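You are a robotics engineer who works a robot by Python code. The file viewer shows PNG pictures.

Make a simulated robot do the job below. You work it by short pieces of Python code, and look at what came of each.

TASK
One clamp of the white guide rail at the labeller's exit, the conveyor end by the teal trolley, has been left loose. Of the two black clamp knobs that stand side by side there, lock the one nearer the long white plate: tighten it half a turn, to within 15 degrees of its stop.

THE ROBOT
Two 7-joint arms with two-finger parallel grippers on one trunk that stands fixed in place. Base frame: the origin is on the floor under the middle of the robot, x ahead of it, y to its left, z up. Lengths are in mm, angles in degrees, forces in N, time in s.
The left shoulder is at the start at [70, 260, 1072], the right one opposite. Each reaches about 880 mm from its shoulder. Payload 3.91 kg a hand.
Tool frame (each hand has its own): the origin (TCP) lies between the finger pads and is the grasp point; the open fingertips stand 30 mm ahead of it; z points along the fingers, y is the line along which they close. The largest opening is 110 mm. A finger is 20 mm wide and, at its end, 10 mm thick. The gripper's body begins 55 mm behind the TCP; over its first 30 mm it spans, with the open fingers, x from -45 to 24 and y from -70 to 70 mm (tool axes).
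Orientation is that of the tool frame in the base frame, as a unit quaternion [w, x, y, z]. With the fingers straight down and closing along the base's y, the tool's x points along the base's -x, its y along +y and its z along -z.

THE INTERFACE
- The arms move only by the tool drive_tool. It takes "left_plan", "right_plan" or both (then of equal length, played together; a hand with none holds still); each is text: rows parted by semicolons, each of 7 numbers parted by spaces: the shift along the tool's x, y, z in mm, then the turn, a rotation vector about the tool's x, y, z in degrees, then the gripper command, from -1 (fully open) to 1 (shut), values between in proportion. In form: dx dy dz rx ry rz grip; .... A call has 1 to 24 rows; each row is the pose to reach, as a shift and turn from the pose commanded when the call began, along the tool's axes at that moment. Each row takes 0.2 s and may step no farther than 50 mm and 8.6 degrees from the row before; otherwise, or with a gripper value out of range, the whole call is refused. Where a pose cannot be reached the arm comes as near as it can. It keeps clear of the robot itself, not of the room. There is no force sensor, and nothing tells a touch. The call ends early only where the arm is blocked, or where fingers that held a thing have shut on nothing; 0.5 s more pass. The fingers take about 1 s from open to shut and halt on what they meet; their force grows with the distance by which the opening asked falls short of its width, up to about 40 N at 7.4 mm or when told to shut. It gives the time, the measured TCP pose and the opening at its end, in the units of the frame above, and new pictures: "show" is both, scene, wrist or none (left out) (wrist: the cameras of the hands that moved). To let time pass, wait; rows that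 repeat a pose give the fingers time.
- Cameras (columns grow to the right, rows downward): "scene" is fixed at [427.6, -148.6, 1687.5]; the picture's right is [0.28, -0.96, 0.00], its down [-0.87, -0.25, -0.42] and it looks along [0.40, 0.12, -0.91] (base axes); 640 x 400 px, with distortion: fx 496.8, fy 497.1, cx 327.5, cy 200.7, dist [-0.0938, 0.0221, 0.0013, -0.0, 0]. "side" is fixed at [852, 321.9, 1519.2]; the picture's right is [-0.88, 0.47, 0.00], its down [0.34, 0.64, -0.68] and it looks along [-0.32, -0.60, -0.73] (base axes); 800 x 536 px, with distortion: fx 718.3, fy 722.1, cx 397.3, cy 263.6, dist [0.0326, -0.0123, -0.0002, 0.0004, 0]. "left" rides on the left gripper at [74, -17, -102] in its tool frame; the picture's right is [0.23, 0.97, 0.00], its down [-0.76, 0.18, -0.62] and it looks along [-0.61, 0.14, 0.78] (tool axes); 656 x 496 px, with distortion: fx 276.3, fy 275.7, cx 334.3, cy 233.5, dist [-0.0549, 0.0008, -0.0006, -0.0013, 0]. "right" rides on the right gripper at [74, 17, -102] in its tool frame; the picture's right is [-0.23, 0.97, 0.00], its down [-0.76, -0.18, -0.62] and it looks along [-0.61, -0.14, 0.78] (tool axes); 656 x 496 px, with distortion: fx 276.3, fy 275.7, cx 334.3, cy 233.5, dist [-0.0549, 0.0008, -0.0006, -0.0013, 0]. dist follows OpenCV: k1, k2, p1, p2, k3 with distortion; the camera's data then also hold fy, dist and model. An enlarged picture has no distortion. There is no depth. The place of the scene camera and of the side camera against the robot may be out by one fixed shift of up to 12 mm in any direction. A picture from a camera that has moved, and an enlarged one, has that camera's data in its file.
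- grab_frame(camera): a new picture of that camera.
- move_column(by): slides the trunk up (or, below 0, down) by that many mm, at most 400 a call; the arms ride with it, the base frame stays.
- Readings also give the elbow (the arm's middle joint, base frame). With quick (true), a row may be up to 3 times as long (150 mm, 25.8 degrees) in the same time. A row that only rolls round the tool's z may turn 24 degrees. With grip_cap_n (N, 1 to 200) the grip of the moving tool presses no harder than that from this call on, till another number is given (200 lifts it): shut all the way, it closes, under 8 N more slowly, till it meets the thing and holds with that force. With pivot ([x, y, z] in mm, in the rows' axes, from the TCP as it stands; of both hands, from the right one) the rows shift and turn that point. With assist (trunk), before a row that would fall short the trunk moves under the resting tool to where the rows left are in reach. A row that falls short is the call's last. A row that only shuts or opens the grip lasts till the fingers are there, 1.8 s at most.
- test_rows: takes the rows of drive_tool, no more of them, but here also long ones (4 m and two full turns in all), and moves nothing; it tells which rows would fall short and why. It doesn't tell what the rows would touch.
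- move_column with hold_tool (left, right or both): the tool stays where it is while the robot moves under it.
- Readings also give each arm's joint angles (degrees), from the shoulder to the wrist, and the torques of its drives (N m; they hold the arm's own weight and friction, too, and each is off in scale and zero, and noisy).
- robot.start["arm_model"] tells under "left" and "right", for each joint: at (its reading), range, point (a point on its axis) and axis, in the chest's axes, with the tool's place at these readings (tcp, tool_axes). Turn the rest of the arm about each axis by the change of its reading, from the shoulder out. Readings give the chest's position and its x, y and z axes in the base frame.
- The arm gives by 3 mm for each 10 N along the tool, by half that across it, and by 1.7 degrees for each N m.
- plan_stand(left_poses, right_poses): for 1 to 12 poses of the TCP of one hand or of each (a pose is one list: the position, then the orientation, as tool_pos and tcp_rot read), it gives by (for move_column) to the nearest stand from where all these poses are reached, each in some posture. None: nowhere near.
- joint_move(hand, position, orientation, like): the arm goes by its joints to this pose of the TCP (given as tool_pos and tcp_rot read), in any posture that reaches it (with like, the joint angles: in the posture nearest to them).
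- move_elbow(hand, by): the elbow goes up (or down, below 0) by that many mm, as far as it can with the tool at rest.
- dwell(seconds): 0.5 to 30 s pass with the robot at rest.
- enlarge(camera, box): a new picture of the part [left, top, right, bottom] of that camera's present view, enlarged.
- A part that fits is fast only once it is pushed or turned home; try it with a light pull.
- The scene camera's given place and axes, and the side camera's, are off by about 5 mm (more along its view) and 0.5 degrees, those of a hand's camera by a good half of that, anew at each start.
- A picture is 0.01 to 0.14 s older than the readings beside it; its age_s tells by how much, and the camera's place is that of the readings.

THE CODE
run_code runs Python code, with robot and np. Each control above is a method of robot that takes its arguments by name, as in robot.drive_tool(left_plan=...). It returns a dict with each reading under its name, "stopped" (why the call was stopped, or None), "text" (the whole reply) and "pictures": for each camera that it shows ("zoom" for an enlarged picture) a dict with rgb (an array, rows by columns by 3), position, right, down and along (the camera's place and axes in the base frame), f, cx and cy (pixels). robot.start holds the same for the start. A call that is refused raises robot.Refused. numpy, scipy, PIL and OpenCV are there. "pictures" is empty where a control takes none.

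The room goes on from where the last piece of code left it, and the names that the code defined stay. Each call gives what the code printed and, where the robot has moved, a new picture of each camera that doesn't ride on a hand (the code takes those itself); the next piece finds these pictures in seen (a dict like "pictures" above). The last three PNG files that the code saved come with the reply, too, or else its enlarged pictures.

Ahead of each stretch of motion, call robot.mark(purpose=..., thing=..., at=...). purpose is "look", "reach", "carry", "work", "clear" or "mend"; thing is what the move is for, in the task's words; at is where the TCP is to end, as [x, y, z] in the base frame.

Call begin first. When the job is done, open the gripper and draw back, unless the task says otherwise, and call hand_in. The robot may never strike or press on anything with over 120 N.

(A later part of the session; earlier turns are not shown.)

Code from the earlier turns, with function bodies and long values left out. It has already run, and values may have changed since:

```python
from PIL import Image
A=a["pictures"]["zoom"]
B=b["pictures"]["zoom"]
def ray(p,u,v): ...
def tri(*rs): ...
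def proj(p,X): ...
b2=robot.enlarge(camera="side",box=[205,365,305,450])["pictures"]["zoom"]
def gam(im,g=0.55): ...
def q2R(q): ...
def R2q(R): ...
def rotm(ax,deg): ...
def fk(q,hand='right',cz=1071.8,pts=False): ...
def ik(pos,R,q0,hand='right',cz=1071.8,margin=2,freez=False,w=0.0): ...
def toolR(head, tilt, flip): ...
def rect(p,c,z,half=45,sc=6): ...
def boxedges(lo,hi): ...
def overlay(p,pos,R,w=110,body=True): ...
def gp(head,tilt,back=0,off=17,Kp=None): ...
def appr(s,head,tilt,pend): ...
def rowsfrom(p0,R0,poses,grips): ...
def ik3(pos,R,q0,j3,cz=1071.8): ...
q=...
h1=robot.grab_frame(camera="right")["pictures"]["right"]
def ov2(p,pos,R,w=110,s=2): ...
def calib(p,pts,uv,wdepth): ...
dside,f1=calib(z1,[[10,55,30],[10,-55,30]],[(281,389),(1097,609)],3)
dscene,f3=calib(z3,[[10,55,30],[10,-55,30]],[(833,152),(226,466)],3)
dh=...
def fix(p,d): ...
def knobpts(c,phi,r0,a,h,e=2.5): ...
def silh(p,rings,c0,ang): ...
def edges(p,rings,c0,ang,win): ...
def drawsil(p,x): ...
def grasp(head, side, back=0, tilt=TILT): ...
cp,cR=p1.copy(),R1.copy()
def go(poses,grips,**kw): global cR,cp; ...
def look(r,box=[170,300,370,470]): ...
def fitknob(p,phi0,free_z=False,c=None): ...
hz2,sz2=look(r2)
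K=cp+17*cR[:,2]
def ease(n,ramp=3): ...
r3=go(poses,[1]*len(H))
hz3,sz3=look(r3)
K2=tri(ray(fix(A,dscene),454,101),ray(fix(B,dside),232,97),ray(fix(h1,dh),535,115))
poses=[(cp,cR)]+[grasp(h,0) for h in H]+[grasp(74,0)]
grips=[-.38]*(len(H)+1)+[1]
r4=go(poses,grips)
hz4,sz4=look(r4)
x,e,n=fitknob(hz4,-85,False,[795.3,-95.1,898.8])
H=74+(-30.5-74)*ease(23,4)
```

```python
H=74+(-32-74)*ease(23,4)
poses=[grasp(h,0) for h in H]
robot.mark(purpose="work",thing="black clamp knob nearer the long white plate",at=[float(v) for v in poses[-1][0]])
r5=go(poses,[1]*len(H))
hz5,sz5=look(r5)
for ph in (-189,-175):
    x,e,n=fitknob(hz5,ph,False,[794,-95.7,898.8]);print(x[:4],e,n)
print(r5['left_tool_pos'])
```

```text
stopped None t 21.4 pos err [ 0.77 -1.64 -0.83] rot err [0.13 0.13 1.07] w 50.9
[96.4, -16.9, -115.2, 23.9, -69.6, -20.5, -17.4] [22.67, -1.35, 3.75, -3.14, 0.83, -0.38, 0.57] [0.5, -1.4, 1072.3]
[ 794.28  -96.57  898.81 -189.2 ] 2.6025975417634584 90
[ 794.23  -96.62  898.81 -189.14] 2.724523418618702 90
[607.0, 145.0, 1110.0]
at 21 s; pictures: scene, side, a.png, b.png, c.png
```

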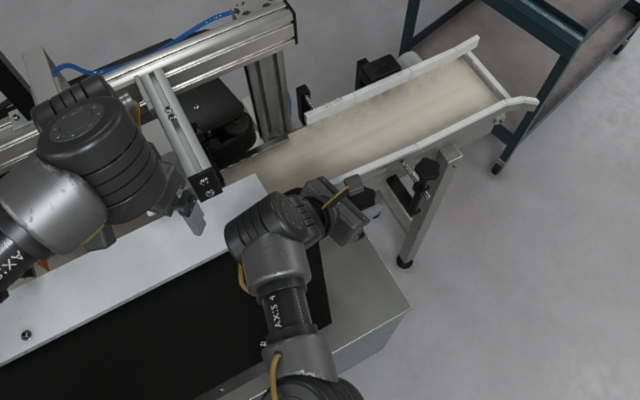

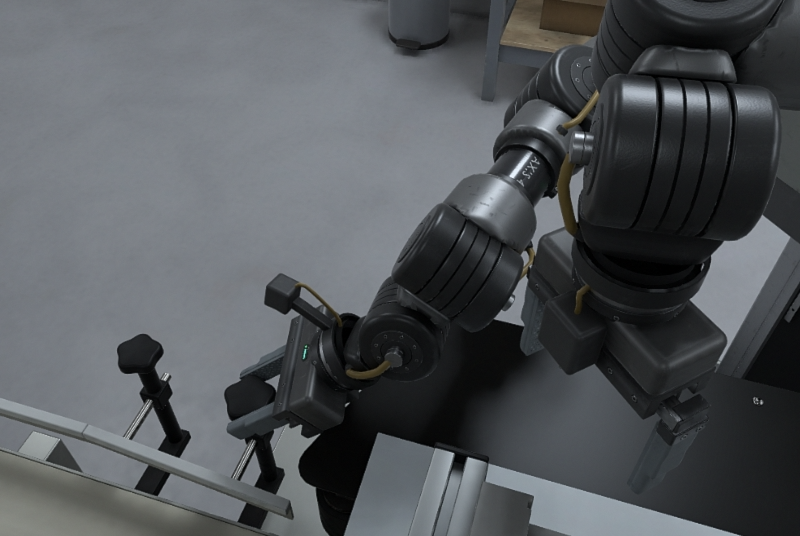

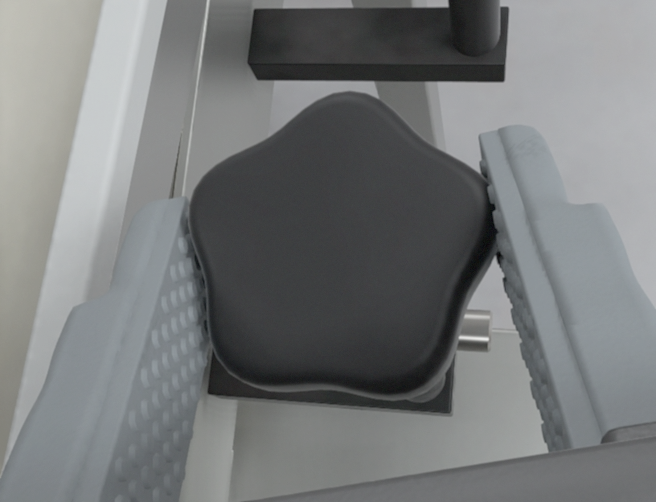

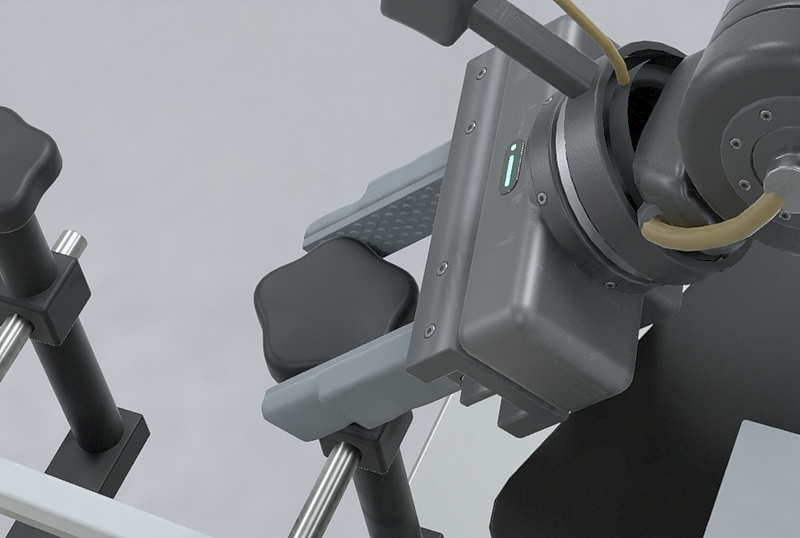

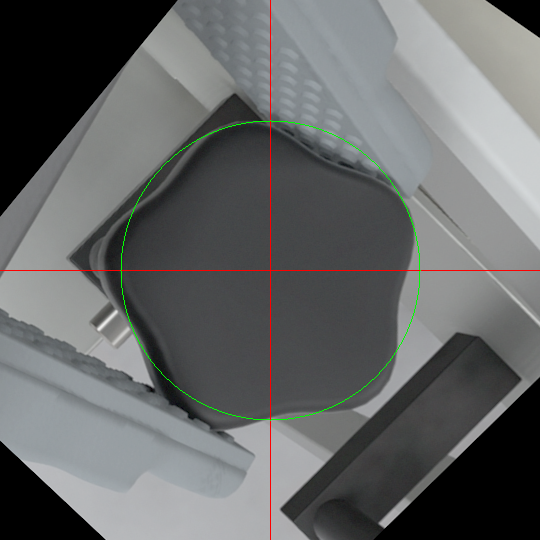

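```python
for hz,ph in((hz2,-9),(hz3,-85),(hz4,-85),(hz5,-189)):
    x,e,n=fitknob(hz,ph,True,[794.5,-95.5,898.8]);print(x[:4],e,n)
poses=[(cp,cR)];grips=[-.5]
for s in ease(9,3):
    p,R=grasp(-32+32*s,0)
    poses.append((p+np.array([-70,-30,0])*s**2+np.array([0,0,100])*(1-(1-s)**1.5),R));grips.append(max(-1,-.6-s))
t=robot.test_rows(right_plan=rowsfrom(cp,cR,poses,grips))['text'];print(t)
q=np.array(r5['right_joint angles']);ok=True
for p,R in poses:
    q,e=ik3(p,R,q,-118);P=fk(q,pts=True)[2];print(P[4].round(0),P[5].round(0),round(e,1));ok&=P[4][1]<20
if ok and 'every row' in t:
    robot.mark(purpose="clear",thing="black clamp knob nearer the long white plate",at=[float(v) for v in poses[-1][0]])
    r6=go(poses,grips)
    b3=robot.enlarge(camera="side",box=[205,365,305,450])["pictures"]["zoom"]
    for p,ph in((b2,-9),(b3,-189)):
        x,e,n=fitknob(fix(p,dside),ph,False,[796.4,-98,898.8]);print(x[:4],e,n)
    B3=robot.enlarge(camera="side",box=[90,310,330,536])["pictures"]["zoom"]
    Image.fromarray(gam(np.hstack([B['rgb'],B3['rgb']]),.7)).save('a.png')
```

```text
[795.53 -94.55 897.87  -9.38] 1.203322272973054 88
[794.14 -96.23 897.32 -84.85] 0.621265775313617 90
[794.72 -94.44 896.96 -86.1 ] 0.8010536400145725 84
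[ 792.39  -95.69  902.49 -188.91] 1.4492518696641525 84
code19:7: RuntimeWarning: invalid value encountered in scalar power
  poses.append((p+np.array([-70,-30,0])*s**2+np.array([0,0,100])*(1-(1-s)**1.5),R));grips.append(max(-1,-.6-s))
Traceback (most recent call last):
  File "code19", line 8, in <module>
    t=robot.test_rows(right_plan=rowsfrom(cp,cR,poses,grips))['text'];print(t)
      ~~~~~~~~~~~~~~~^^^^^^^^^^^^^^^^^^^^^^^^^^^^^^^^^^^^^^^^
Refused: plan must be text of numbers, spaces and semicolons
at 21 s; pictures: none, as the robot has not moved
```

```python
poses=[(cp,cR)];grips=[-.5]
for s in np.clip(ease(9,3),0,1):
    p,R=grasp(-32+32*s,0)
    poses.append((p+np.array([-70,-30,0])*s**2+np.array([0,0,100])*(1-(1-s)**1.5),R));grips.append(max(-1,-.6-s))
t=robot.test_rows(right_plan=rowsfrom(cp,cR,poses,grips))['text'];print(t)
q=np.array(r5['right_joint angles']);ok=True
for p,R in poses:
    q,e=ik3(p,R,q,-118);P=fk(q,pts=True)[2];print(P[4].round(0),P[5].round(0),round(e,1));ok&=P[4][1]<20
if ok and 'every row' in t:
    robot.mark(purpose="clear",thing="black clamp knob nearer the long white plate",at=[float(v) for v in poses[-1][0]])
    r6=go(poses,grips)
    b3=robot.enlarge(camera="side",box=[205,365,305,450])["pictures"]["zoom"]
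    for p,ph in((b2,-9),(b3,-189)):
        x,e,n=fitknob(fix(p,dside),ph,False,[796.4,-98,898.8]);print(x[:4],e,n)
    B3=robot.enlarge(camera="side",box=[90,310,330,536])["pictures"]["zoom"]
    Image.fromarray(gam(np.hstack([B['rgb'],B3['rgb']]),.7)).save('a.png')
```

```text
every row is in reach
[ 622.    5. 1091.] [ 661.  -11. 1026.] 0.0
[ 619.    1. 1098.] [ 658.  -15. 1033.] 0.0
[ 614.   -8. 1112.] [ 653.  -23. 1046.] 0.0
[ 603.  -24. 1131.] [ 643.  -36. 1065.] 0.0
[ 591.  -42. 1148.] [ 632.  -51. 1082.] 0.0
[ 577.  -62. 1163.] [ 618.  -67. 1098.] 0.0
[ 561.  -83. 1176.] [ 603.  -85. 1110.] 0.0
[ 544. -107. 1186.] [ 586. -105. 1120.] 0.0
[ 532. -123. 1190.] [ 573. -118. 1125.] 0.0
[ 526. -132. 1192.] [ 567. -125. 1126.] 0.0
stopped None t 24.3 pos err [-0.25  2.46 -0.73] rot err [-0.1   0.35 -0.05] w 110.2
[114.2, 15.9, -107.3, 88.1, -64.5, -23.7, -19.4] [21.02, 1.8, 7.56, -3.91, 0.43, -0.71, 0.24] [1.7, -0.0, 1073.3]
[795.98 -98.26 898.82  -9.61] 0.5435582629328337 90
[ 795.97  -98.26  898.82 -189.14] 0.5184909378256748 90
at 24 s; pictures: scene, side, a.png
```

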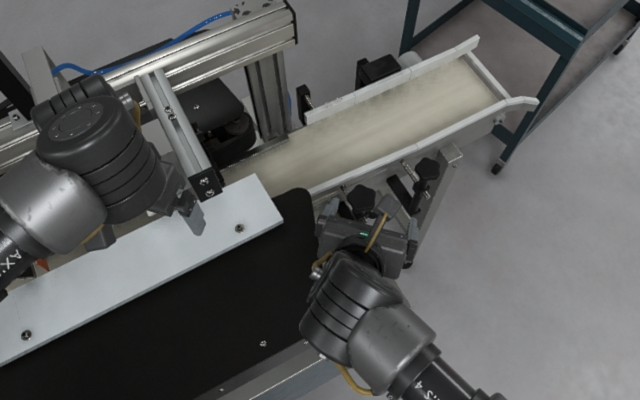

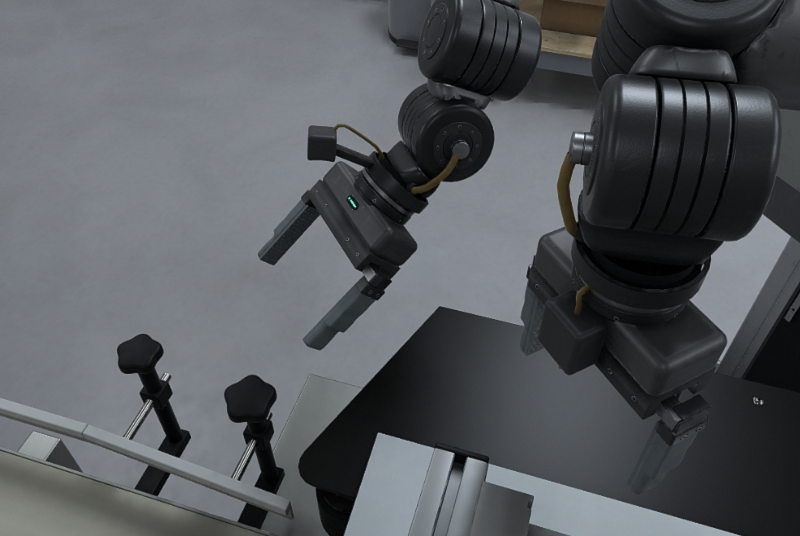

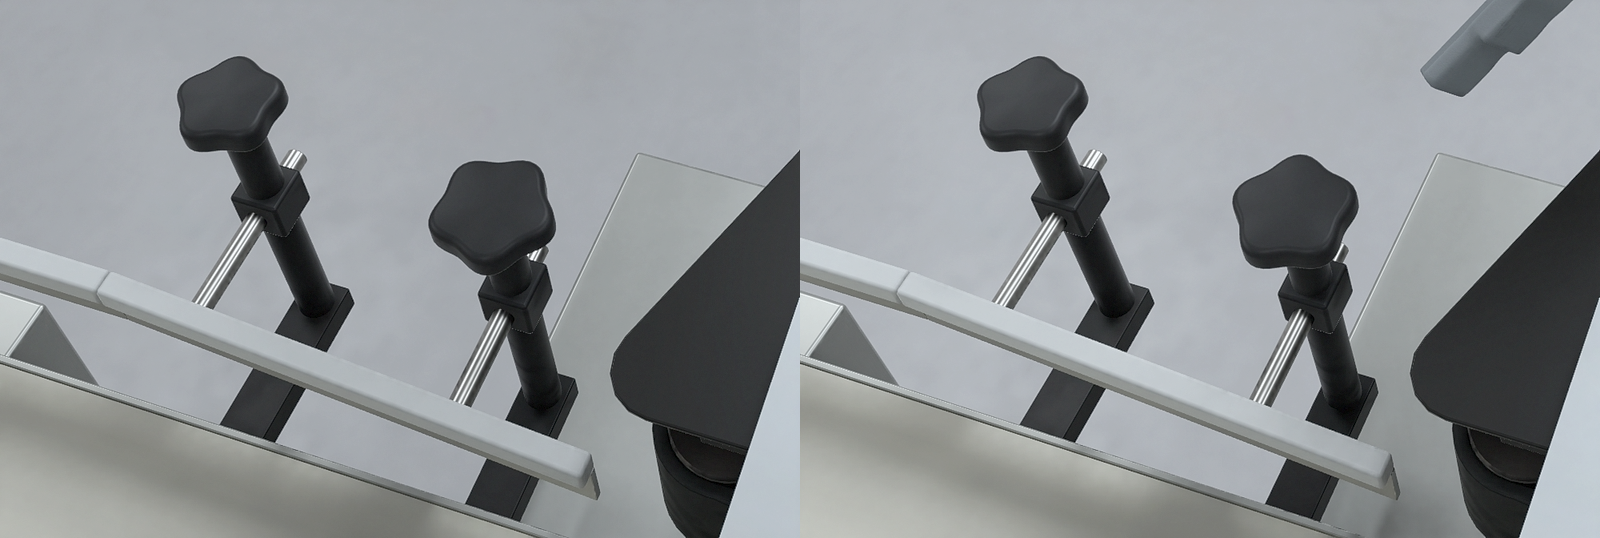

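Request:
hand_in()

```text
Handed in.
```

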